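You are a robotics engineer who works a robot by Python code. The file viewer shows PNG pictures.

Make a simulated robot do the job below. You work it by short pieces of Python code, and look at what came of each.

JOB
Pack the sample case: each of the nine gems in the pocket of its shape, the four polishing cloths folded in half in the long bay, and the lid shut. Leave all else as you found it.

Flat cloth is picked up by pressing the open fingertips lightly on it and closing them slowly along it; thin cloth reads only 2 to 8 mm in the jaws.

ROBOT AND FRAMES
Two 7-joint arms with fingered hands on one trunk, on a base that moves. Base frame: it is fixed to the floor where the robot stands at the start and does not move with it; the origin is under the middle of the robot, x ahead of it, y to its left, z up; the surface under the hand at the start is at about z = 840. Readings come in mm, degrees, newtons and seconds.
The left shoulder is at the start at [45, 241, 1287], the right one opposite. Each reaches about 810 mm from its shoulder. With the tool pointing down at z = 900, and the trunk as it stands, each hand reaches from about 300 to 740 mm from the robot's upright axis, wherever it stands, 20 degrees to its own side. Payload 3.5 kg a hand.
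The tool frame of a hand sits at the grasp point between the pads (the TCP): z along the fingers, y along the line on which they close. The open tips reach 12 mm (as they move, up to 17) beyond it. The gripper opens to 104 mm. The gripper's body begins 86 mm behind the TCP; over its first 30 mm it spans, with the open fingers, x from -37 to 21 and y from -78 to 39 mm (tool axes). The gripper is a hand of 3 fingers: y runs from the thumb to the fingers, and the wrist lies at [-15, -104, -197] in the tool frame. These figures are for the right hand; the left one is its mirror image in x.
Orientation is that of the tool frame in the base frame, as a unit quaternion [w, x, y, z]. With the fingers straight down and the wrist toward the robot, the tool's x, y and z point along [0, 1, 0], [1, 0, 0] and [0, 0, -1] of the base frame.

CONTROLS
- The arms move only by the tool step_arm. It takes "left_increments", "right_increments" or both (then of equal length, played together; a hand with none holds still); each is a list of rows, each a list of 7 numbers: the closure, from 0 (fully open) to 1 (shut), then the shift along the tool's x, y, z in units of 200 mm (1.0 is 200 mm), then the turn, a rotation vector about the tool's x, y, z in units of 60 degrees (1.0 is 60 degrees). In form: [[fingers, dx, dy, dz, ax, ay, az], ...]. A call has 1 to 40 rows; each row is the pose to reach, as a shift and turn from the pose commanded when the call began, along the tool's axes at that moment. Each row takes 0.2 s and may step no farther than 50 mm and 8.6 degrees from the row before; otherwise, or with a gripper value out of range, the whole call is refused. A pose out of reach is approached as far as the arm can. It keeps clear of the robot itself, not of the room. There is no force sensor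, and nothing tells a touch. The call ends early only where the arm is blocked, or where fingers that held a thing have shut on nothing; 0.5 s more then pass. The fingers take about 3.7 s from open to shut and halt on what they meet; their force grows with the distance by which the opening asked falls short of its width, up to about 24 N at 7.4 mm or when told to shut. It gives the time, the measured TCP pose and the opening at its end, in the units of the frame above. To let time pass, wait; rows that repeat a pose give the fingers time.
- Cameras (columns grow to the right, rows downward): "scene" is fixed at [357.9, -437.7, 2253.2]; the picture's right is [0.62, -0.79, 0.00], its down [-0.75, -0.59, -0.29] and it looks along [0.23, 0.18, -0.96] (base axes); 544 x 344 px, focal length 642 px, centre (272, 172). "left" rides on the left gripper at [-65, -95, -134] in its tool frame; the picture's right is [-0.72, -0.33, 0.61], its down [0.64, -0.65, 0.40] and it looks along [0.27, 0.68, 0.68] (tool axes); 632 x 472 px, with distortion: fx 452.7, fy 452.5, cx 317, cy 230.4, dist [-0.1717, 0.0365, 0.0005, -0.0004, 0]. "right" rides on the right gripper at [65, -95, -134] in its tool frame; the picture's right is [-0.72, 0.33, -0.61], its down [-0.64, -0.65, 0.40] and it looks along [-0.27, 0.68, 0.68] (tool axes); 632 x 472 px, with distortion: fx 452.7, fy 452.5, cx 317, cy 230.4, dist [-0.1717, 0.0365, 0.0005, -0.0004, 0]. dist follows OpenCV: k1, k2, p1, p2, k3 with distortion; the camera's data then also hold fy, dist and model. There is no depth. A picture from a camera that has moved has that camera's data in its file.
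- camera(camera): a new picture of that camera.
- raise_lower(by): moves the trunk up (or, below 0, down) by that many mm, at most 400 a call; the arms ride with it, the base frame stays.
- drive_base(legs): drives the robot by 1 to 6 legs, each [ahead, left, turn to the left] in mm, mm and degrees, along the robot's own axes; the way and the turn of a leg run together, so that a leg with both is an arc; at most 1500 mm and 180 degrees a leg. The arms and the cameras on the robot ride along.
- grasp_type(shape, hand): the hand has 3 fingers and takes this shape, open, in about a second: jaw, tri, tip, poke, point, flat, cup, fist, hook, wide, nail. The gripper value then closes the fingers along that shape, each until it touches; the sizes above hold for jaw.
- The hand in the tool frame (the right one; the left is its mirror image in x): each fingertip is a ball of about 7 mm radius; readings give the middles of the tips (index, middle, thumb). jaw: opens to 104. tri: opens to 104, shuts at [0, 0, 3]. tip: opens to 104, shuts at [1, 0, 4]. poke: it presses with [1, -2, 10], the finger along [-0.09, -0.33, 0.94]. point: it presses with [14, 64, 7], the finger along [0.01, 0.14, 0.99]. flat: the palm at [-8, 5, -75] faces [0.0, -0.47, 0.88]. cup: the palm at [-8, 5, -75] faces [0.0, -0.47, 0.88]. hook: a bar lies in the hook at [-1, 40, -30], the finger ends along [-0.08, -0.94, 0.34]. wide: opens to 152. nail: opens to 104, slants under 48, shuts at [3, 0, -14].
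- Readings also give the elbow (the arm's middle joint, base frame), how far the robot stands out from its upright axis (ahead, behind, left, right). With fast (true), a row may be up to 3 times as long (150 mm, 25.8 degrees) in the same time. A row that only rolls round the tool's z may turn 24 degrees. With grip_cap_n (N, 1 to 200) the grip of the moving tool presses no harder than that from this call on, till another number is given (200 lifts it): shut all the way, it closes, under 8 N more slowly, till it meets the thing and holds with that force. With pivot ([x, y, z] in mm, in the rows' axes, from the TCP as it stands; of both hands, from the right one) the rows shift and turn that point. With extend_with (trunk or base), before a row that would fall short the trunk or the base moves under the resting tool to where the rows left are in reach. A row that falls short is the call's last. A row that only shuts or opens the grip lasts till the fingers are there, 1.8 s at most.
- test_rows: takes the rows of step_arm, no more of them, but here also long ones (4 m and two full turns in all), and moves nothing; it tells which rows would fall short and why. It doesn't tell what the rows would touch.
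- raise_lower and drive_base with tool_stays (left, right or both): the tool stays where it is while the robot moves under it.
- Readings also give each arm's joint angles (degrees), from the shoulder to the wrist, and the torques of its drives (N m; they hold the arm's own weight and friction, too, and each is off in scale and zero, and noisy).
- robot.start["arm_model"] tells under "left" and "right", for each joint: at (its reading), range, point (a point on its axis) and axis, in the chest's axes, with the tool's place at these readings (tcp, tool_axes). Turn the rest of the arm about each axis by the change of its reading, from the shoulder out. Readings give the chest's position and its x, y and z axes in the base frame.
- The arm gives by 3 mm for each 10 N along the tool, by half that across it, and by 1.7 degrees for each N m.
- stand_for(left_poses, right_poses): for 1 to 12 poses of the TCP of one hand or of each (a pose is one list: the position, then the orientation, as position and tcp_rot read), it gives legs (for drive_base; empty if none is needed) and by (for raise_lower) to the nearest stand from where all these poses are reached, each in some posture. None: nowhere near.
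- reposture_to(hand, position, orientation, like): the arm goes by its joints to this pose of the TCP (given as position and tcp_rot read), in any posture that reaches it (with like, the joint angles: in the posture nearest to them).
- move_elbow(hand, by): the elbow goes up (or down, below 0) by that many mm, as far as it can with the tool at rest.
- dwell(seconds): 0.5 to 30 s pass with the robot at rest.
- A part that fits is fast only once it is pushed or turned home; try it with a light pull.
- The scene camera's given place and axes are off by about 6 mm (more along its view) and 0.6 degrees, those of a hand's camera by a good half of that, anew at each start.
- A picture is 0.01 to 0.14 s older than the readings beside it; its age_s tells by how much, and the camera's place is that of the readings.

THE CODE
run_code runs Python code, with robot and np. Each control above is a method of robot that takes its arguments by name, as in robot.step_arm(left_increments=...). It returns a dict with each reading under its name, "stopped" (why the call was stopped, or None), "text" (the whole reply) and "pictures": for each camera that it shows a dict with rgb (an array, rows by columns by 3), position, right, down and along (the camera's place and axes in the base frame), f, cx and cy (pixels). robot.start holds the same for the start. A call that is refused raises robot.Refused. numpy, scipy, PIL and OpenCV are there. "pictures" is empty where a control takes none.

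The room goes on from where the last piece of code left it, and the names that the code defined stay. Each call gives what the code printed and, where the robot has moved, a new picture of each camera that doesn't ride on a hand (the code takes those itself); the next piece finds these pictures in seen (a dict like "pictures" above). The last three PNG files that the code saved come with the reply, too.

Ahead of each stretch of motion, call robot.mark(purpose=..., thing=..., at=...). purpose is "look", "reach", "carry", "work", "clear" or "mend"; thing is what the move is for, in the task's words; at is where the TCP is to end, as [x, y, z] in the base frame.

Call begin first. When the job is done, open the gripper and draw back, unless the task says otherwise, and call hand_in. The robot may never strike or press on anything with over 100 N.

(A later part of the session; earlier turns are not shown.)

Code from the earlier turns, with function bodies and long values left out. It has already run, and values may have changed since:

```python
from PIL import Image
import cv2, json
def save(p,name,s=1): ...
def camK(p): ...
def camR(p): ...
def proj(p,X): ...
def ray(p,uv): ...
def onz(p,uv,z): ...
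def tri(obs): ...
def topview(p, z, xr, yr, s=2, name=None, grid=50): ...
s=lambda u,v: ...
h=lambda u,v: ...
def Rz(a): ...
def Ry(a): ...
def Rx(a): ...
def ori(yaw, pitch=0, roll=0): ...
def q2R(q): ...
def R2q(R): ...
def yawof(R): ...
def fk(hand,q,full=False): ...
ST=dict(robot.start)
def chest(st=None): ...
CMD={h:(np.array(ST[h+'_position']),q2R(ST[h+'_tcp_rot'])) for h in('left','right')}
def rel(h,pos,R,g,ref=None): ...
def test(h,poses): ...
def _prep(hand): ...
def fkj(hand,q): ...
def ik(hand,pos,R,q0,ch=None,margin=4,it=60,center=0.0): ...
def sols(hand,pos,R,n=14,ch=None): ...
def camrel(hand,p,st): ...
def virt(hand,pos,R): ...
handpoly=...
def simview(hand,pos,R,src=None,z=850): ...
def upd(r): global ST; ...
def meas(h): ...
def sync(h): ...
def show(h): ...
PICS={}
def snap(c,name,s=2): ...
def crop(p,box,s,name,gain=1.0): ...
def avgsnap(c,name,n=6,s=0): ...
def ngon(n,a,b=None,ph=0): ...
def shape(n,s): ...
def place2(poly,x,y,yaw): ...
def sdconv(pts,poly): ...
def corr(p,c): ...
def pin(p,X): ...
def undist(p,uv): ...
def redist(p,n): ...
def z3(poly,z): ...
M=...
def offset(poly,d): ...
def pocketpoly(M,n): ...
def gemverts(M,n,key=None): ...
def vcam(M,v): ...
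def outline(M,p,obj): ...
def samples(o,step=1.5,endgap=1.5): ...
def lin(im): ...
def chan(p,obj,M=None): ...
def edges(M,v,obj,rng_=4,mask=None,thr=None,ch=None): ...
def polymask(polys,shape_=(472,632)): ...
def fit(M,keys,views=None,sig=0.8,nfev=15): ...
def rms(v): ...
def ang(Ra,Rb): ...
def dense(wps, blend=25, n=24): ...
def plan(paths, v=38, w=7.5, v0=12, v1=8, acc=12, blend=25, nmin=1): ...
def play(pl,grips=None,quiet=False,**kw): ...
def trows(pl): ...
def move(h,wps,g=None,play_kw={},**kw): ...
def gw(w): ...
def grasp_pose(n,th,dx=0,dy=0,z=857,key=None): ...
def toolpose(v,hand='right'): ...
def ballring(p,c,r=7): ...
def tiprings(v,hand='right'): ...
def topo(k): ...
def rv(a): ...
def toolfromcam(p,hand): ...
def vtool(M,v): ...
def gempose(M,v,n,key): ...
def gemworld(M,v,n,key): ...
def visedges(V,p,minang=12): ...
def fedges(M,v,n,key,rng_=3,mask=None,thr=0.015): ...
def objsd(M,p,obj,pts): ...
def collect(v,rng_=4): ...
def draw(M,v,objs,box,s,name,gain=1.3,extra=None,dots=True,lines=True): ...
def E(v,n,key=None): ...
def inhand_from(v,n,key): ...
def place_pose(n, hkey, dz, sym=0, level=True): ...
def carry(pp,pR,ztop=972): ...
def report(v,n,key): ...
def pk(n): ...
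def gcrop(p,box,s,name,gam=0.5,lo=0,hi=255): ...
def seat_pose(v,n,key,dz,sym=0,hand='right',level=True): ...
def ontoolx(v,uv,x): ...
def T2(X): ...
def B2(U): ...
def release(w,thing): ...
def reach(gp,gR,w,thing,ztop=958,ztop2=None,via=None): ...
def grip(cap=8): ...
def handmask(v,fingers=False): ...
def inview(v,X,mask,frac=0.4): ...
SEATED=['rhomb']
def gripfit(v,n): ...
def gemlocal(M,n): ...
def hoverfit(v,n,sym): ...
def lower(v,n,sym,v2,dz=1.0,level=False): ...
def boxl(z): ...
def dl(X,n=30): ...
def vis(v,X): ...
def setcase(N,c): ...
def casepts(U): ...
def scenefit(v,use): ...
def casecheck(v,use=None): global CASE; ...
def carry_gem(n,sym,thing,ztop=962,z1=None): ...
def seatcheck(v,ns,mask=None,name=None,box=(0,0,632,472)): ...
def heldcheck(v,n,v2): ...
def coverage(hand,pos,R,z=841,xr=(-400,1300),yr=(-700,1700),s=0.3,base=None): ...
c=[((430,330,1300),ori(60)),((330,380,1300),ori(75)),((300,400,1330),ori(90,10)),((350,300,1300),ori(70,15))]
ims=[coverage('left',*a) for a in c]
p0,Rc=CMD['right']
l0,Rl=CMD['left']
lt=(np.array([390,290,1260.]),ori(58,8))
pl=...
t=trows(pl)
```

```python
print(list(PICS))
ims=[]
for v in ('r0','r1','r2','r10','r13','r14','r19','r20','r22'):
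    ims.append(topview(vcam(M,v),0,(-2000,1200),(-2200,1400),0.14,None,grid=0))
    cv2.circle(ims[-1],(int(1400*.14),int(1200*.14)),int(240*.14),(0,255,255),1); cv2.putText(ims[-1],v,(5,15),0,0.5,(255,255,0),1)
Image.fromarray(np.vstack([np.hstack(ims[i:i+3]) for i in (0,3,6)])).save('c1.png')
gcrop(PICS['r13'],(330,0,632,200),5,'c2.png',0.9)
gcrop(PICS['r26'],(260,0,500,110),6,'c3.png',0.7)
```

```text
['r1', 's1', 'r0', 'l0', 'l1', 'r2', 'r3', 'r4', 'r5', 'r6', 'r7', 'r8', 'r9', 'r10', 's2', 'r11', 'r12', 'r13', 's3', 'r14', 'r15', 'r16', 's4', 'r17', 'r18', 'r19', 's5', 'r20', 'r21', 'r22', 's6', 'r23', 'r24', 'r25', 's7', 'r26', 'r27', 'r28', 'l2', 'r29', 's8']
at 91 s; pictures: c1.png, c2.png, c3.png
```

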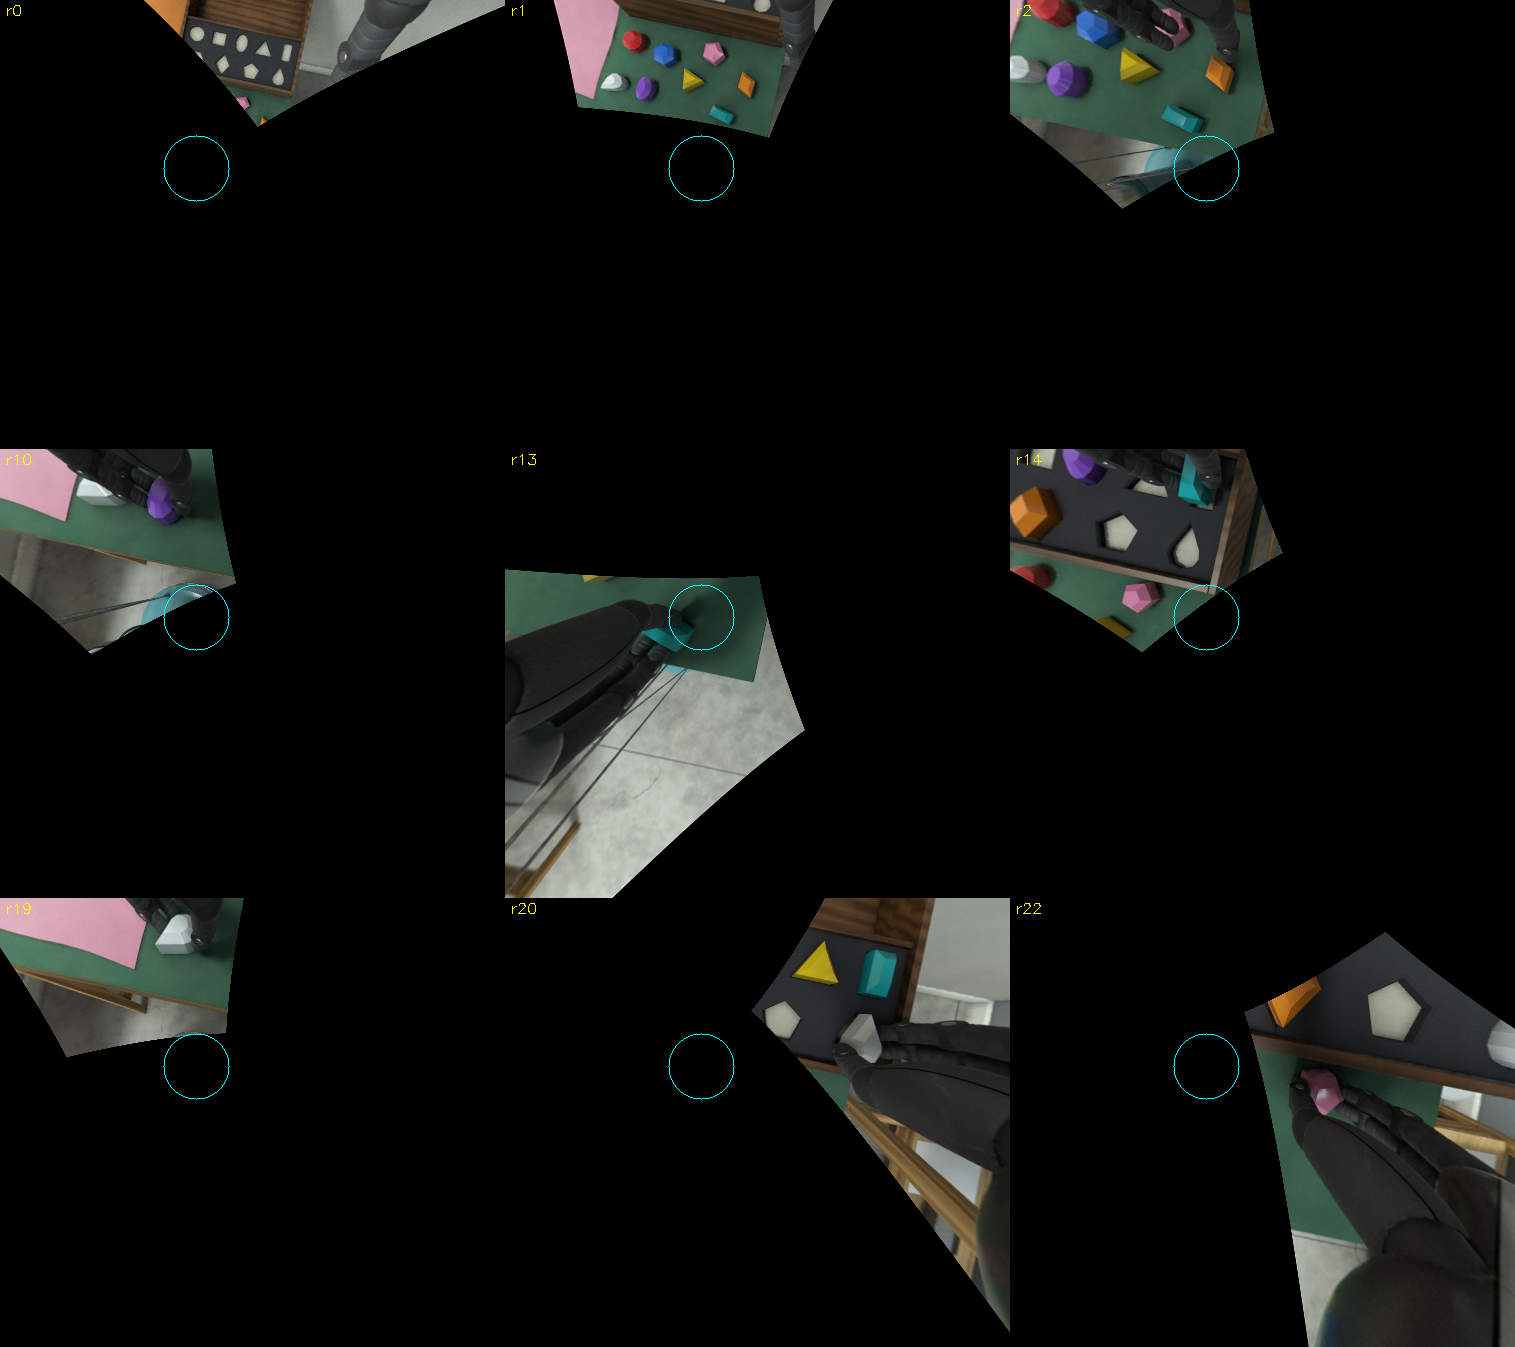

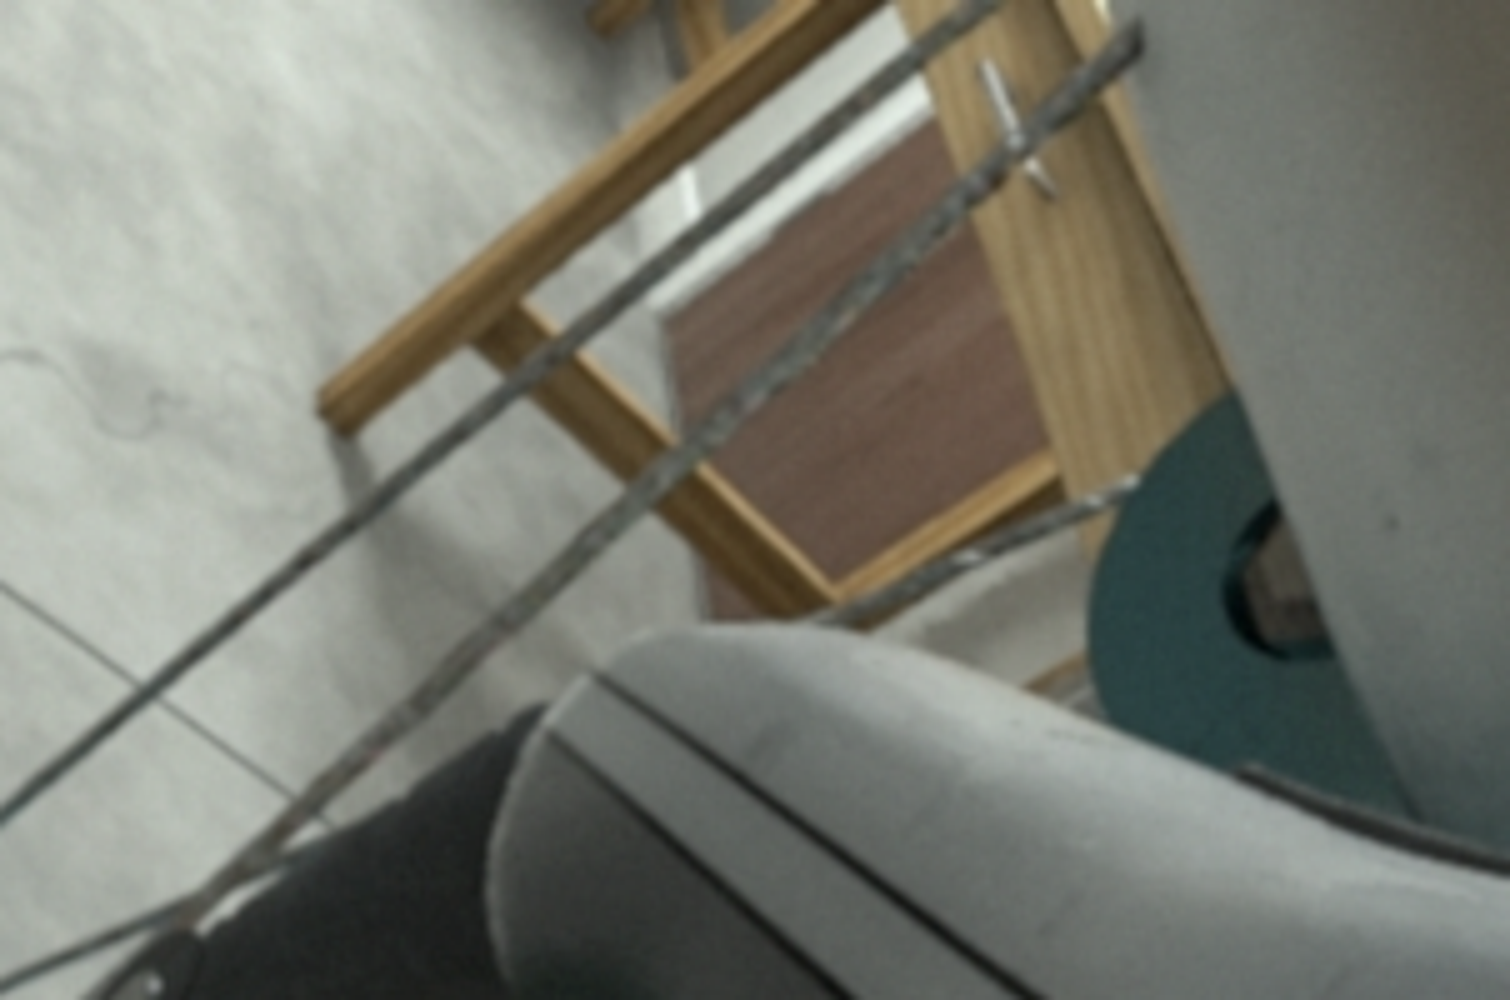

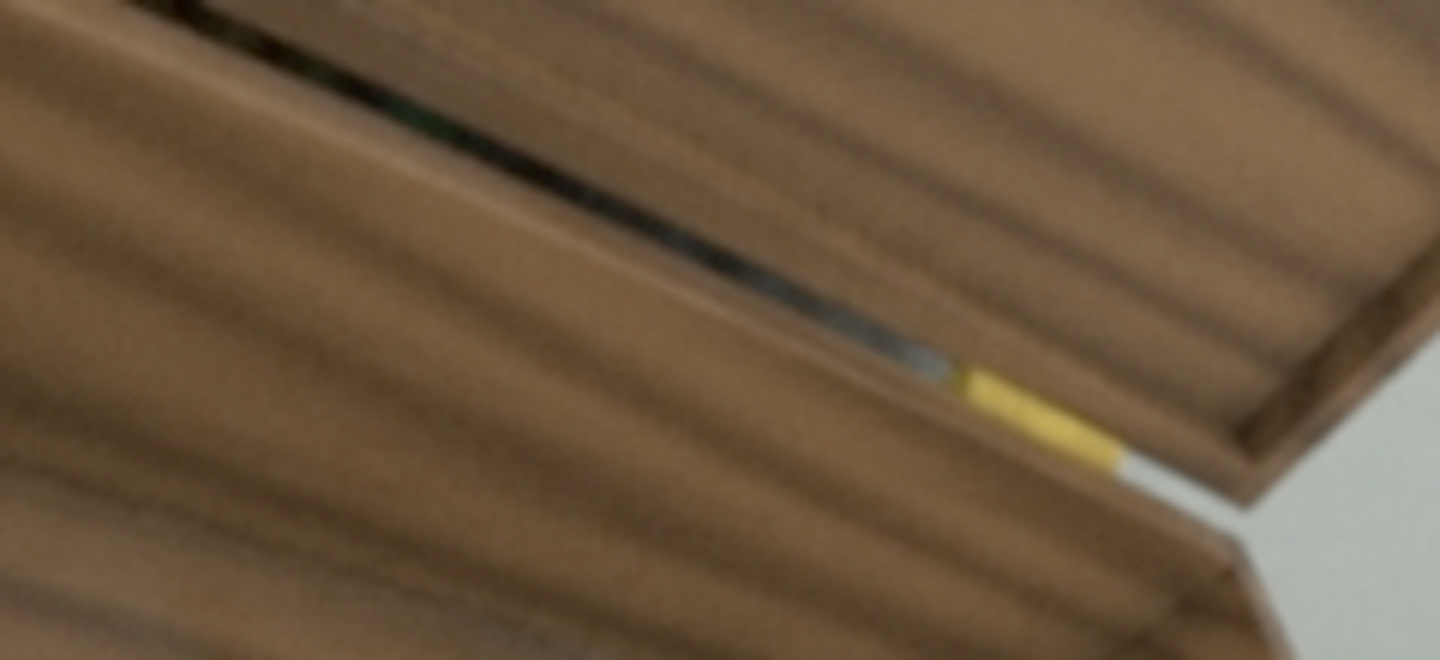

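```python
for z in (841,855,862): print(z,T2(onz(vcam(M,'r26'),[(330,19)],z)))
def gapstrip(v,u=780):
    p=vcam(M,v); vs=np.arange(-60,-410,-0.25); zs=np.arange(935,890,-0.25); V,Z=np.meshgrid(vs,zs)
    X=casepts(np.c_[np.full(V.size,u),V.ravel(),Z.ravel()]); uv=proj(p,X).astype(np.float32)
    im=cv2.remap(np.array(p['rgb']),uv[:,0].reshape(V.shape),uv[:,1].reshape(V.shape),cv2.INTER_CUBIC)
    im=(np.clip(im/140.,0,1)**0.7*255).astype(np.uint8); cv2.putText(im,v+' cam '+str(T2(p['position'])[0].round()),(5,15),0,0.5,(255,255,0),1)
    for x in range(-100,-400,-50): cv2.putText(im,str(x),(int((-60-x)*4),175),0,0.45,(0,255,255),1)
    return im
Image.fromarray(np.vstack([gapstrip(v) for v in ('r0','l1','s8','r17','r26','r28','r29')])).save('c1.png')
```

```text
841 [[ 901.09 -312.8   841.  ]]
855 [[ 877.73 -292.73  855.  ]]
862 [[ 866.05 -282.69  862.  ]]
at 91 s; pictures: c1.png
```

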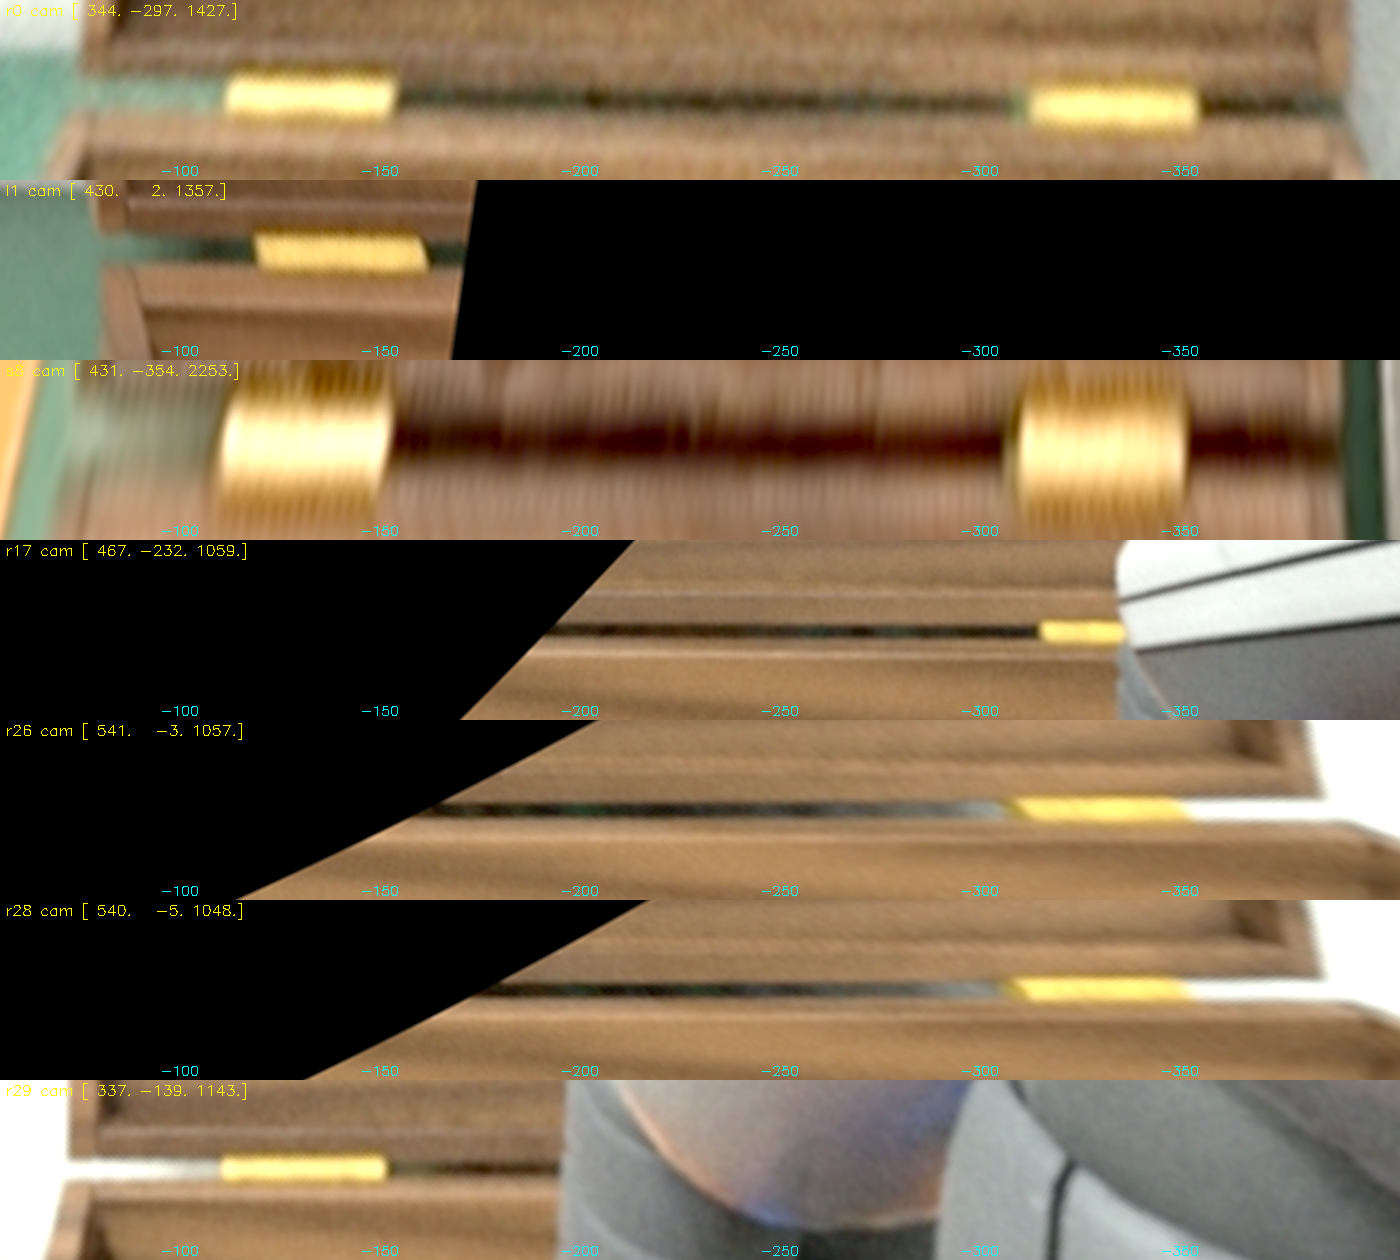

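```python
def cov2(items,z=850):
    xr,yr,s_=(-2600,1300),(-2300,1500),0.2
    o=topview(vcam(M,'s1'),z,xr,yr,s_,None,0).astype(float)*0.7
    for i,(hand,pos,R) in enumerate(items):
        v=virt(hand,pos,R); hp=handpoly.copy()
        if hand=='left': hp[:,0]=631-hp[:,0]
        im=np.full((472,632,3),255,np.uint8); cv2.fillPoly(im,[hp.astype(np.int32)],(0,0,0)); v['rgb']=im
        o+=topview(v,z,xr,yr,s_,None,0)*np.array([[.4,0,0],[0,.4,0],[0,0,.5],[.3,.3,0]][i%4])
    o=np.clip(o,0,255).astype(np.uint8); cv2.circle(o,(int(yr[1]*s_),int(xr[1]*s_)),int(240*s_),(0,255,255),1); return o
cands=[('right',(200,-620,1400),ori(-100,15)),('right',(-50,-680,1400),ori(-145,18)),('left',(120,600,1400),ori(115,12)),('left',(-150,620,1400),ori(165,18))]
Image.fromarray(np.hstack([cov2(cands),cov2(cands,0)])).save('c1.png')
for hnd,p_,R in cands: print(hnd,trows(plan({hnd:[(np.array(p_,float),R)]})).split('\n')[0])
```

```text
right right hand would fall short: row 3, 4, 5, 6, 7, 8, 9, 10, 11, 12, 13, 14, 15, 16, 17, 18 (row 3: joint 4 at its end (1 is at the shoulder); short by 8.0 mm and 1.0 degrees; another posture of the arm reaches the last pose; with extend_with the robot looks for a place from which the rows are in reach)
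right right hand would fall short: row 3, 4, 5, 6, 7, 8, 9, 10, 11, 12, 13, 14, 15, 16, 17, 18, 19, 20, 21, 22 (row 3: joint 4 at its end (1 is at the shoulder); short by 30.0 mm and 6.0 degrees; another posture of the arm reaches the last pose; with extend_with the robot looks for a place from which the rows are in reach)
left left hand would fall short: row 4, 5, 6, 7, 8, 9, 10, 11, 12, 13, 14 (row 4: joint 1, 6 at its end (1 is at the shoulder); short by 8.0 mm and 1.0 degrees; another posture of the arm reaches the last pose; with extend_with the robot looks for a place from which the rows are in reach)
left left hand would fall short: row 4, 5, 6, 7, 8, 9, 10, 11, 12, 13, 14, 15, 16, 17, 18, 19, 20 (row 4: joint 1, 6 at its end (1 is at the shoulder); short by 3.0 mm and 1.0 degrees; another posture of the arm reaches the last pose; with extend_with the robot looks for a place from which the rows are in reach)
at 91 s; pictures: scene, c1.png
```

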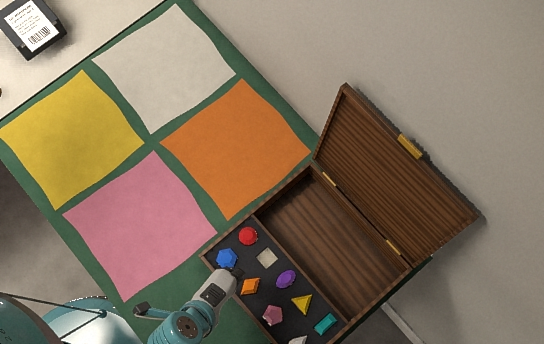

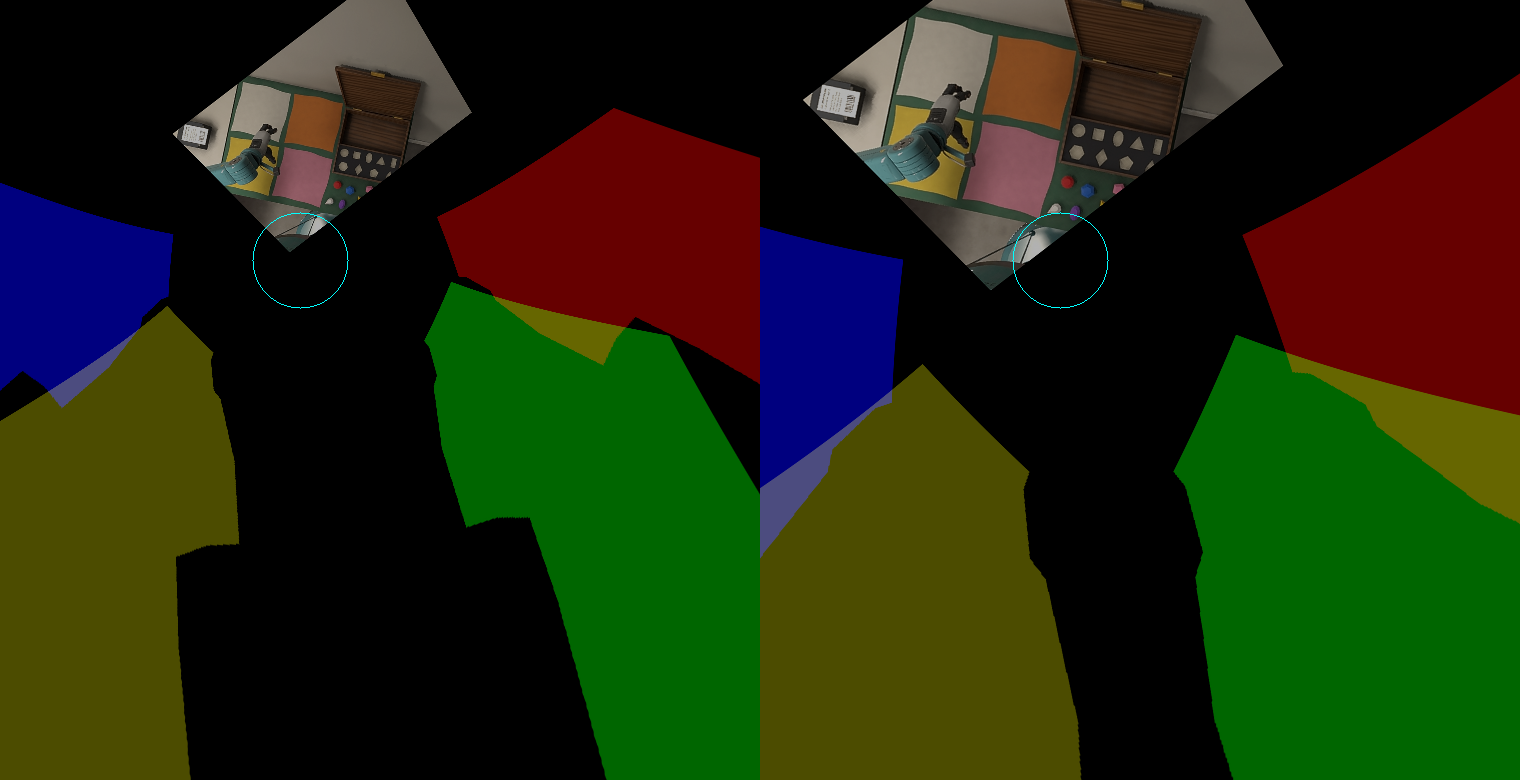

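```python
for wps in ([((480,-400,1130),ori(-25,5)),((330,-640,1330),ori(-75,18))],
            [((480,-400,1130),ori(-25,5)),((280,-680,1300),ori(-88,18))],
            [((480,-420,1130),ori(-25,5)),((200,-720,1300),ori(-100,20))]):
    wps=[(np.array(a,float),b) for a,b in wps]
    print(trows(plan({'right':wps},blend=100)).split('\n')[0])
for wps in ([((330,480,1270),ori(75,12)),((150,680,1290),ori(112,15))],[((300,520,1270),ori(75,15)),((60,720,1290),ori(120,20))]):
    wps=[(np.array(a,float),b) for a,b in wps]
    print(trows(plan({'left':wps},blend=100)).split('\n')[0])
cands=[('right',(280,-680,1300),ori(-88,18)),('right',(200,-720,1300),ori(-100,20)),('left',(150,680,1290),ori(112,15))]
Image.fromarray(np.hstack([cov2(cands),cov2(cands,0)])).save('c1.png')
```

```text
every row is in reach
every row is in reach
every row is in reach
left hand would fall short: row 5, 6, 7, 8, 9, 10, 11, 12, 13, 14, 15 (row 5: joint 1, 6 at its end (1 is at the shoulder); short by 7.0 mm and 1.0 degrees; another posture of the arm reaches the last pose; with extend_with the robot looks for a place from which the rows are in reach)
left hand would fall short: row 5, 6, 7, 8, 9, 10, 11, 12, 13, 14, 15, 16, 17, 18 (row 5: joint 1, 6 at its end (1 is at the shoulder); short by 8.0 mm and 1.0 degrees; another posture of the arm reaches the last pose; with extend_with the robot looks for a place from which the rows are in reach)
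at 91 s; pictures: scene, c1.png
```

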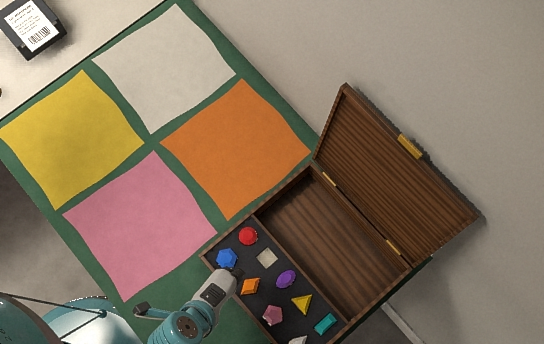

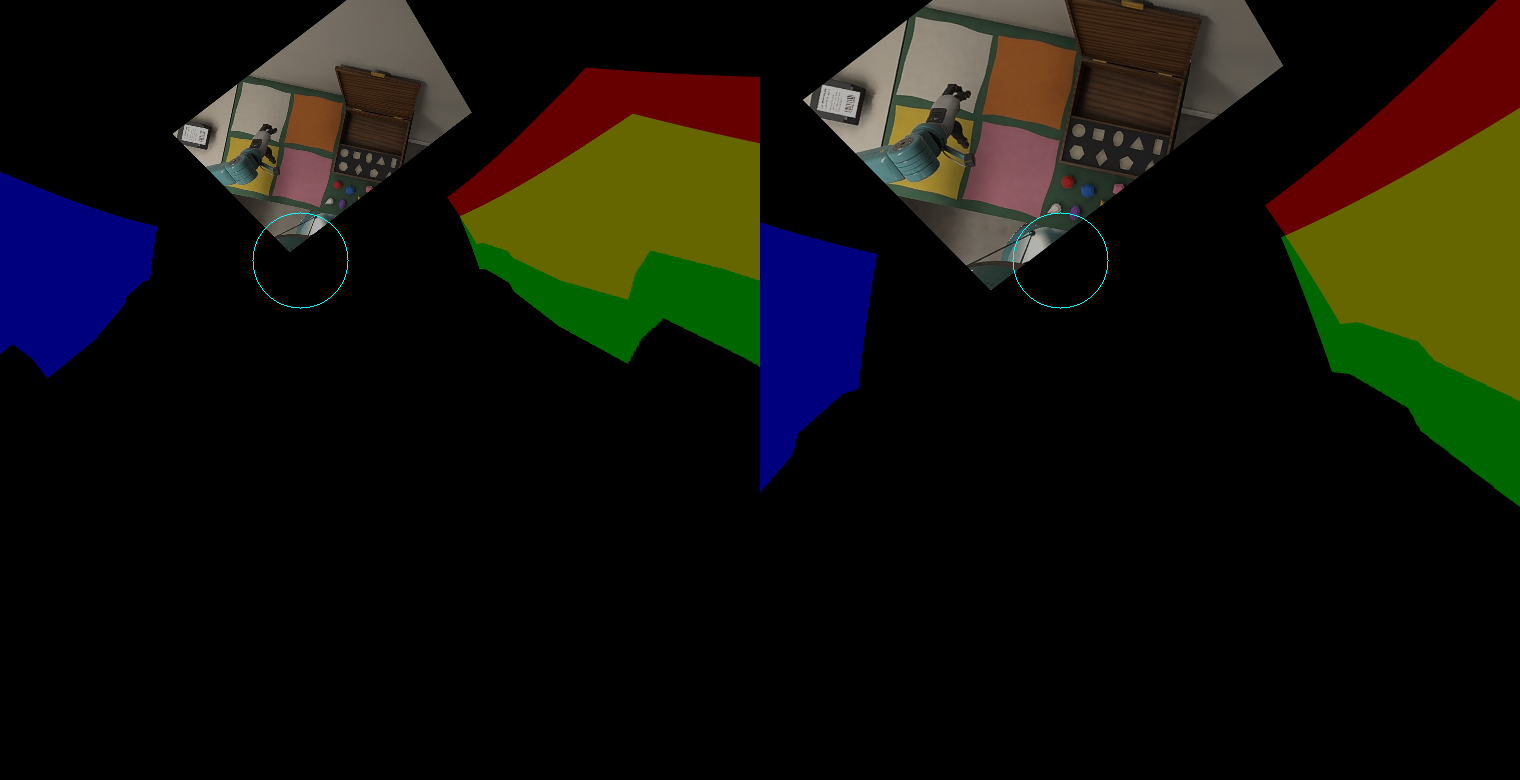

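```python
tg=np.array([220,-690,1300.])
robot.mark(purpose='look',thing='square gem',at=tg.tolist())
if move('right',[(np.array([480,-420,1130.]),ori(-25,5)),(tg,ori(-103,14))],blend=100,v=45):
    avgsnap('right','r30',4,2)
```

```text
right t=95.1 pos [ 220.  -689.7 1299.6] yaw -103.0 z-axis [ -5.1 -23.4 -97.1] w 40.0 q [  59.  112.  -32.  105.   55. -114.   84.] stopped: None
   err [ 0.   0.3 -0.4] 0.2 deg tips [[7.1, 26.9, 4.5], [-10.6, 26.5, 4.2], [-0.3, -28.7, 3.0]]
at 95 s; pictures: scene, r30.png
```

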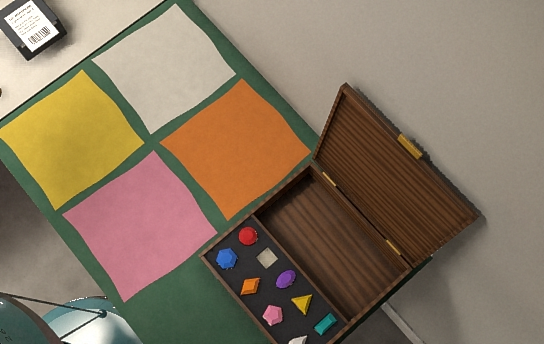

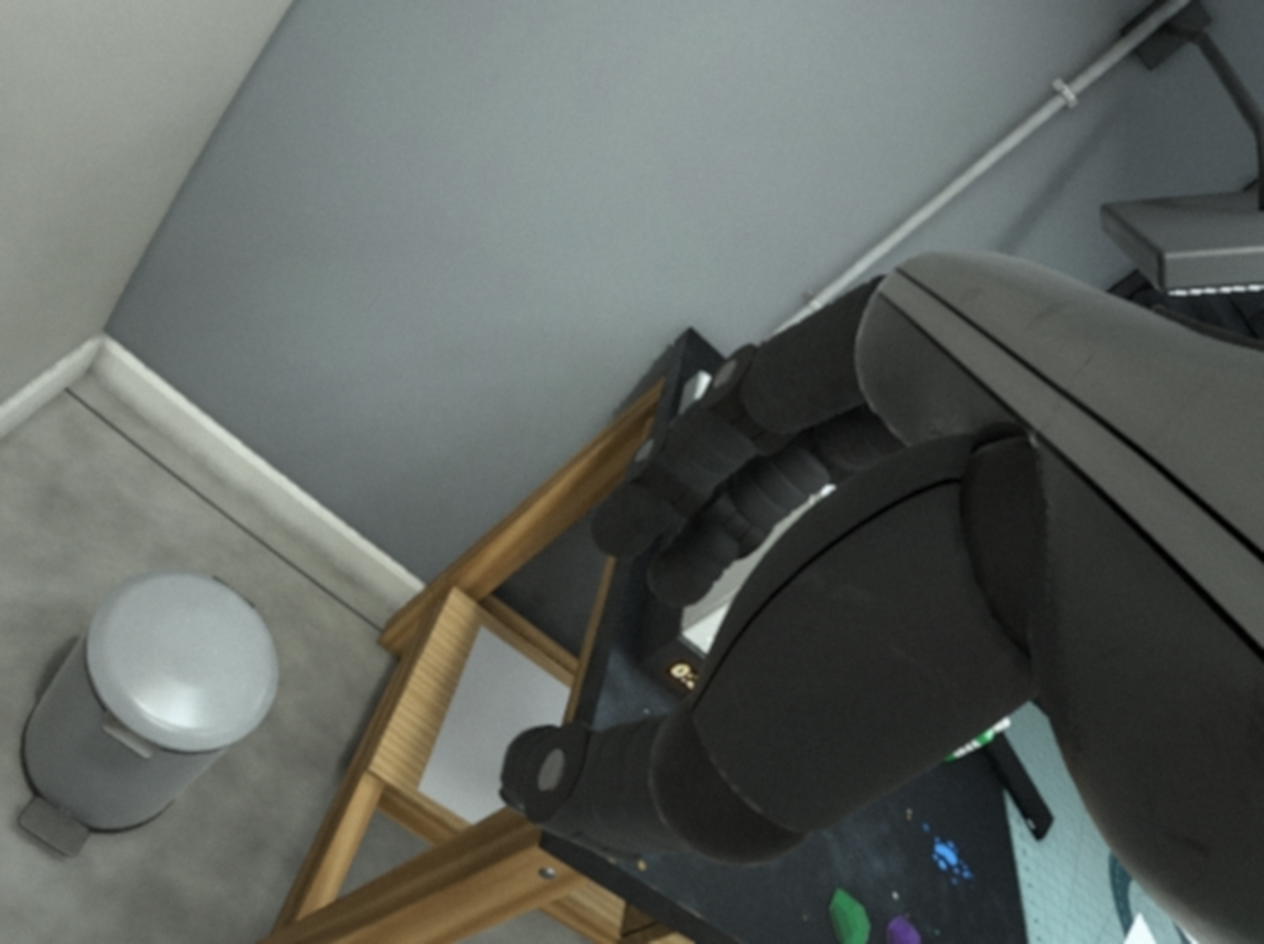

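```python
gcrop(PICS['r30'],(360,380,600,472),6,'c1.png',0.8)
p=vcam(M,'r30')
print('table corner',tri([(p,h(541,843)),(vcam(M,'r22'),h(1150,225))]))
print('clock',tri([(p,h(680,671)),(vcam(M,'r22'),h(1222,139))]))
print('bolt',tri([(p,h(546,872)),(vcam(M,'r22'),h(1149,278))]))
for z in (750,850,900): print(z,onz(p,[h(850,915),h(903,930),h(541,835),h(693,326),h(750,943)],z).round().tolist())
```

```text
table corner (array([ -78.03, -888.46,  865.16]), [array([-0.9 , -0.92]), array([0.86, 0.86])])
clock (array([ -168.15, -1053.79,   934.99]), [array([0.2, 0.2]), array([-0.19, -0.19])])
bolt (array([-109.6 , -877.61,  838.98]), [array([1.85, 1.99]), array([-1.8 , -1.86])])
750 [[-641.0, -1000.0, 750.0], [-758.0, -1005.0, 750.0], [-163.0, -960.0, 750.0], [-435.0, -2093.0, 750.0], [-448.0, -924.0, 750.0]]
850 [[-496.0, -936.0, 850.0], [-595.0, -941.0, 850.0], [-90.0, -903.0, 850.0], [-321.0, -1863.0, 850.0], [-332.0, -872.0, 850.0]]
900 [[-423.0, -904.0, 900.0], [-513.0, -908.0, 900.0], [-54.0, -874.0, 900.0], [-264.0, -1748.0, 900.0], [-274.0, -846.0, 900.0]]
at 95 s; pictures: c1.png
```

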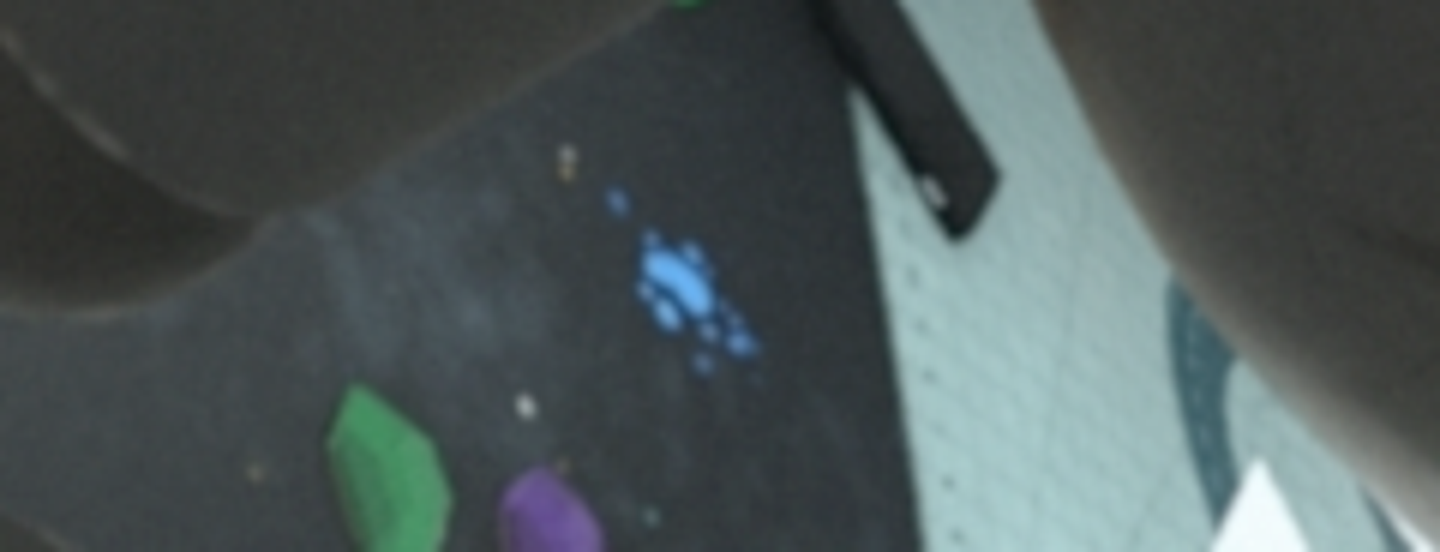

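```python
def drive(legs,**kw):
    r=upd(robot.drive_base(legs=legs,**kw)); sync('left'); sync('right')
    print('base',ST['robot x, y, heading'],'stands out',ST['stands out'],'stopped',r['stopped']); show('left'); show('right'); return r
robot.mark(purpose='look',thing='square gem',at=(Rz(-45)@CMD['right'][0]).round().tolist())
drive([[0,0,-45]])
avgsnap('right','r31',4,2); avgsnap('left','l3',2,2)
```

```text
base [2.5, -2.0, -44.3] stands out [440.0, 240.0, 510.0, 740.0] stopped None
left t=97.6 pos [ 481.2  -63.6 1259.9] yaw 13.9 z-axis [ 13.4   3.5 -99. ] w 103.7 q [ 150.   45. -120.  128.   92. -107.  124.] stopped: None
right t=97.6 pos [-323.3 -647.8 1299.8] yaw -147.1 z-axis [-19.9 -13.4 -97.1] w 40.0 q [  59.  112.  -33.  105.   55. -114.   84.] stopped: None
at 98 s; pictures: scene, r31.png, l3.png
```

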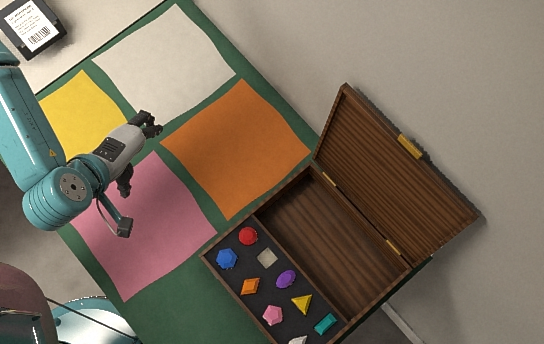

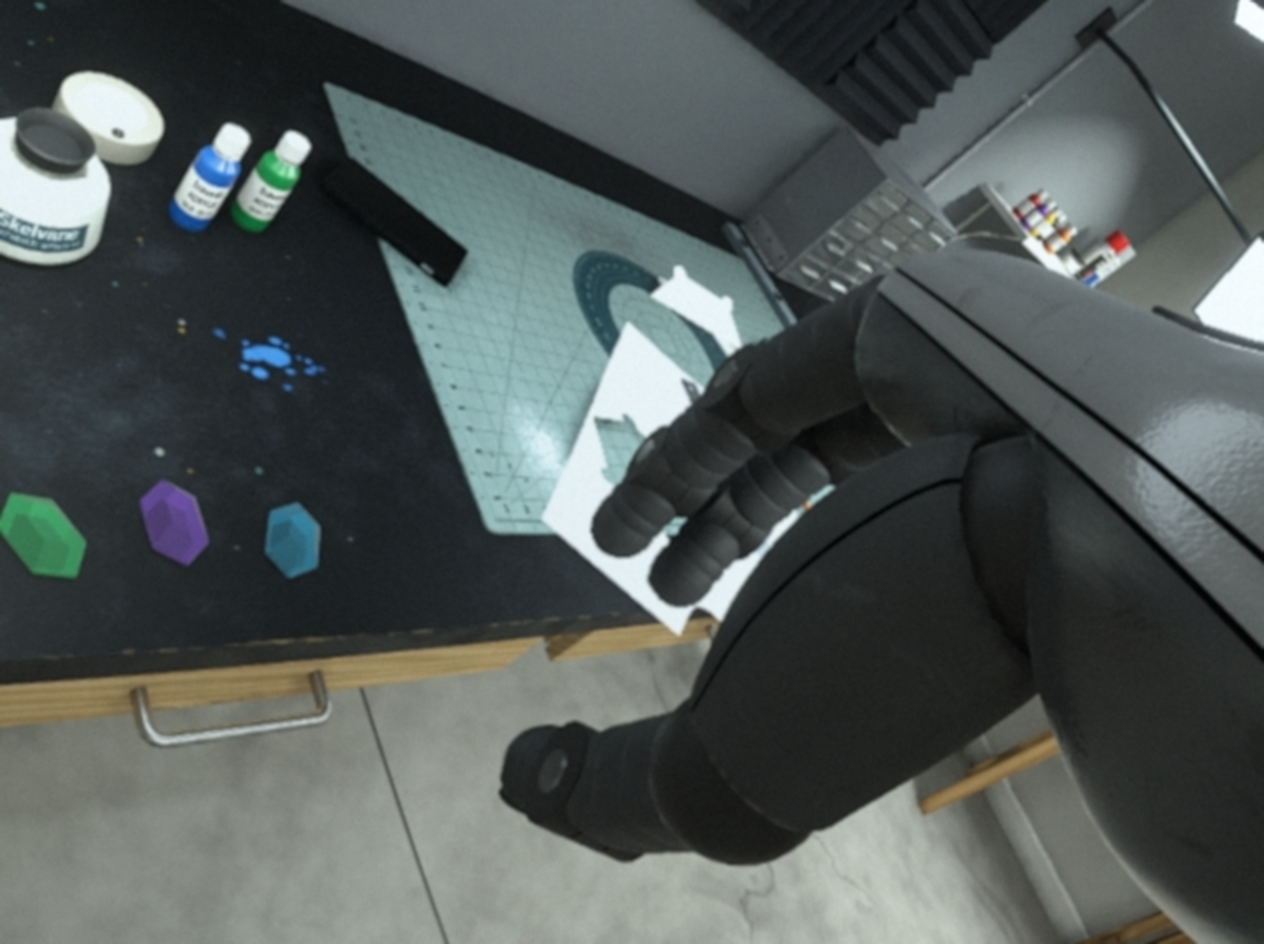

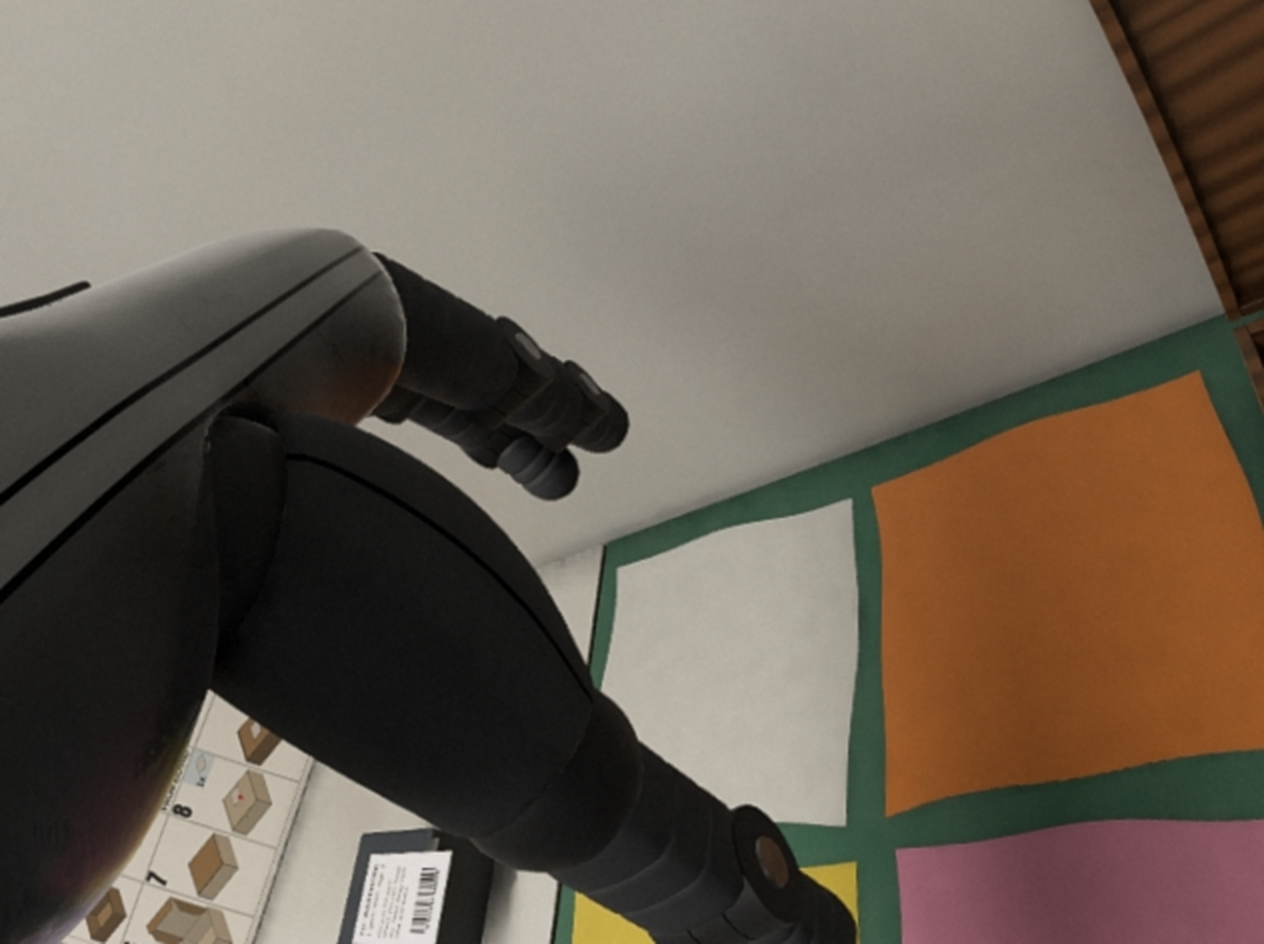

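```python
robot.mark(purpose='look',thing='square gem',at=(Rz(-50)@CMD['right'][0]).round().tolist())
drive([[0,0,-50]])
avgsnap('right','r32',4,2); avgsnap('left','l4',3,2)
```

```text
base [-0.4, -0.3, -95.1] stands out [440.0, 240.0, 510.0, 740.0] stopped None
left t=100.4 pos [ 255.  -413.  1259.9] yaw -36.8 z-axis [ 11.2  -8.  -99.1] w 103.7 q [ 150.   45. -120.  127.   92. -107.  124.] stopped: None
right t=100.4 pos [-706.3 -159.1 1299.8] yaw 162.1 z-axis [-23.1   7.  -97. ] w 40.0 q [  59.  112.  -33.  105.   55. -114.   84.] stopped: None
at 100 s; pictures: scene, r32.png, l4.png
```

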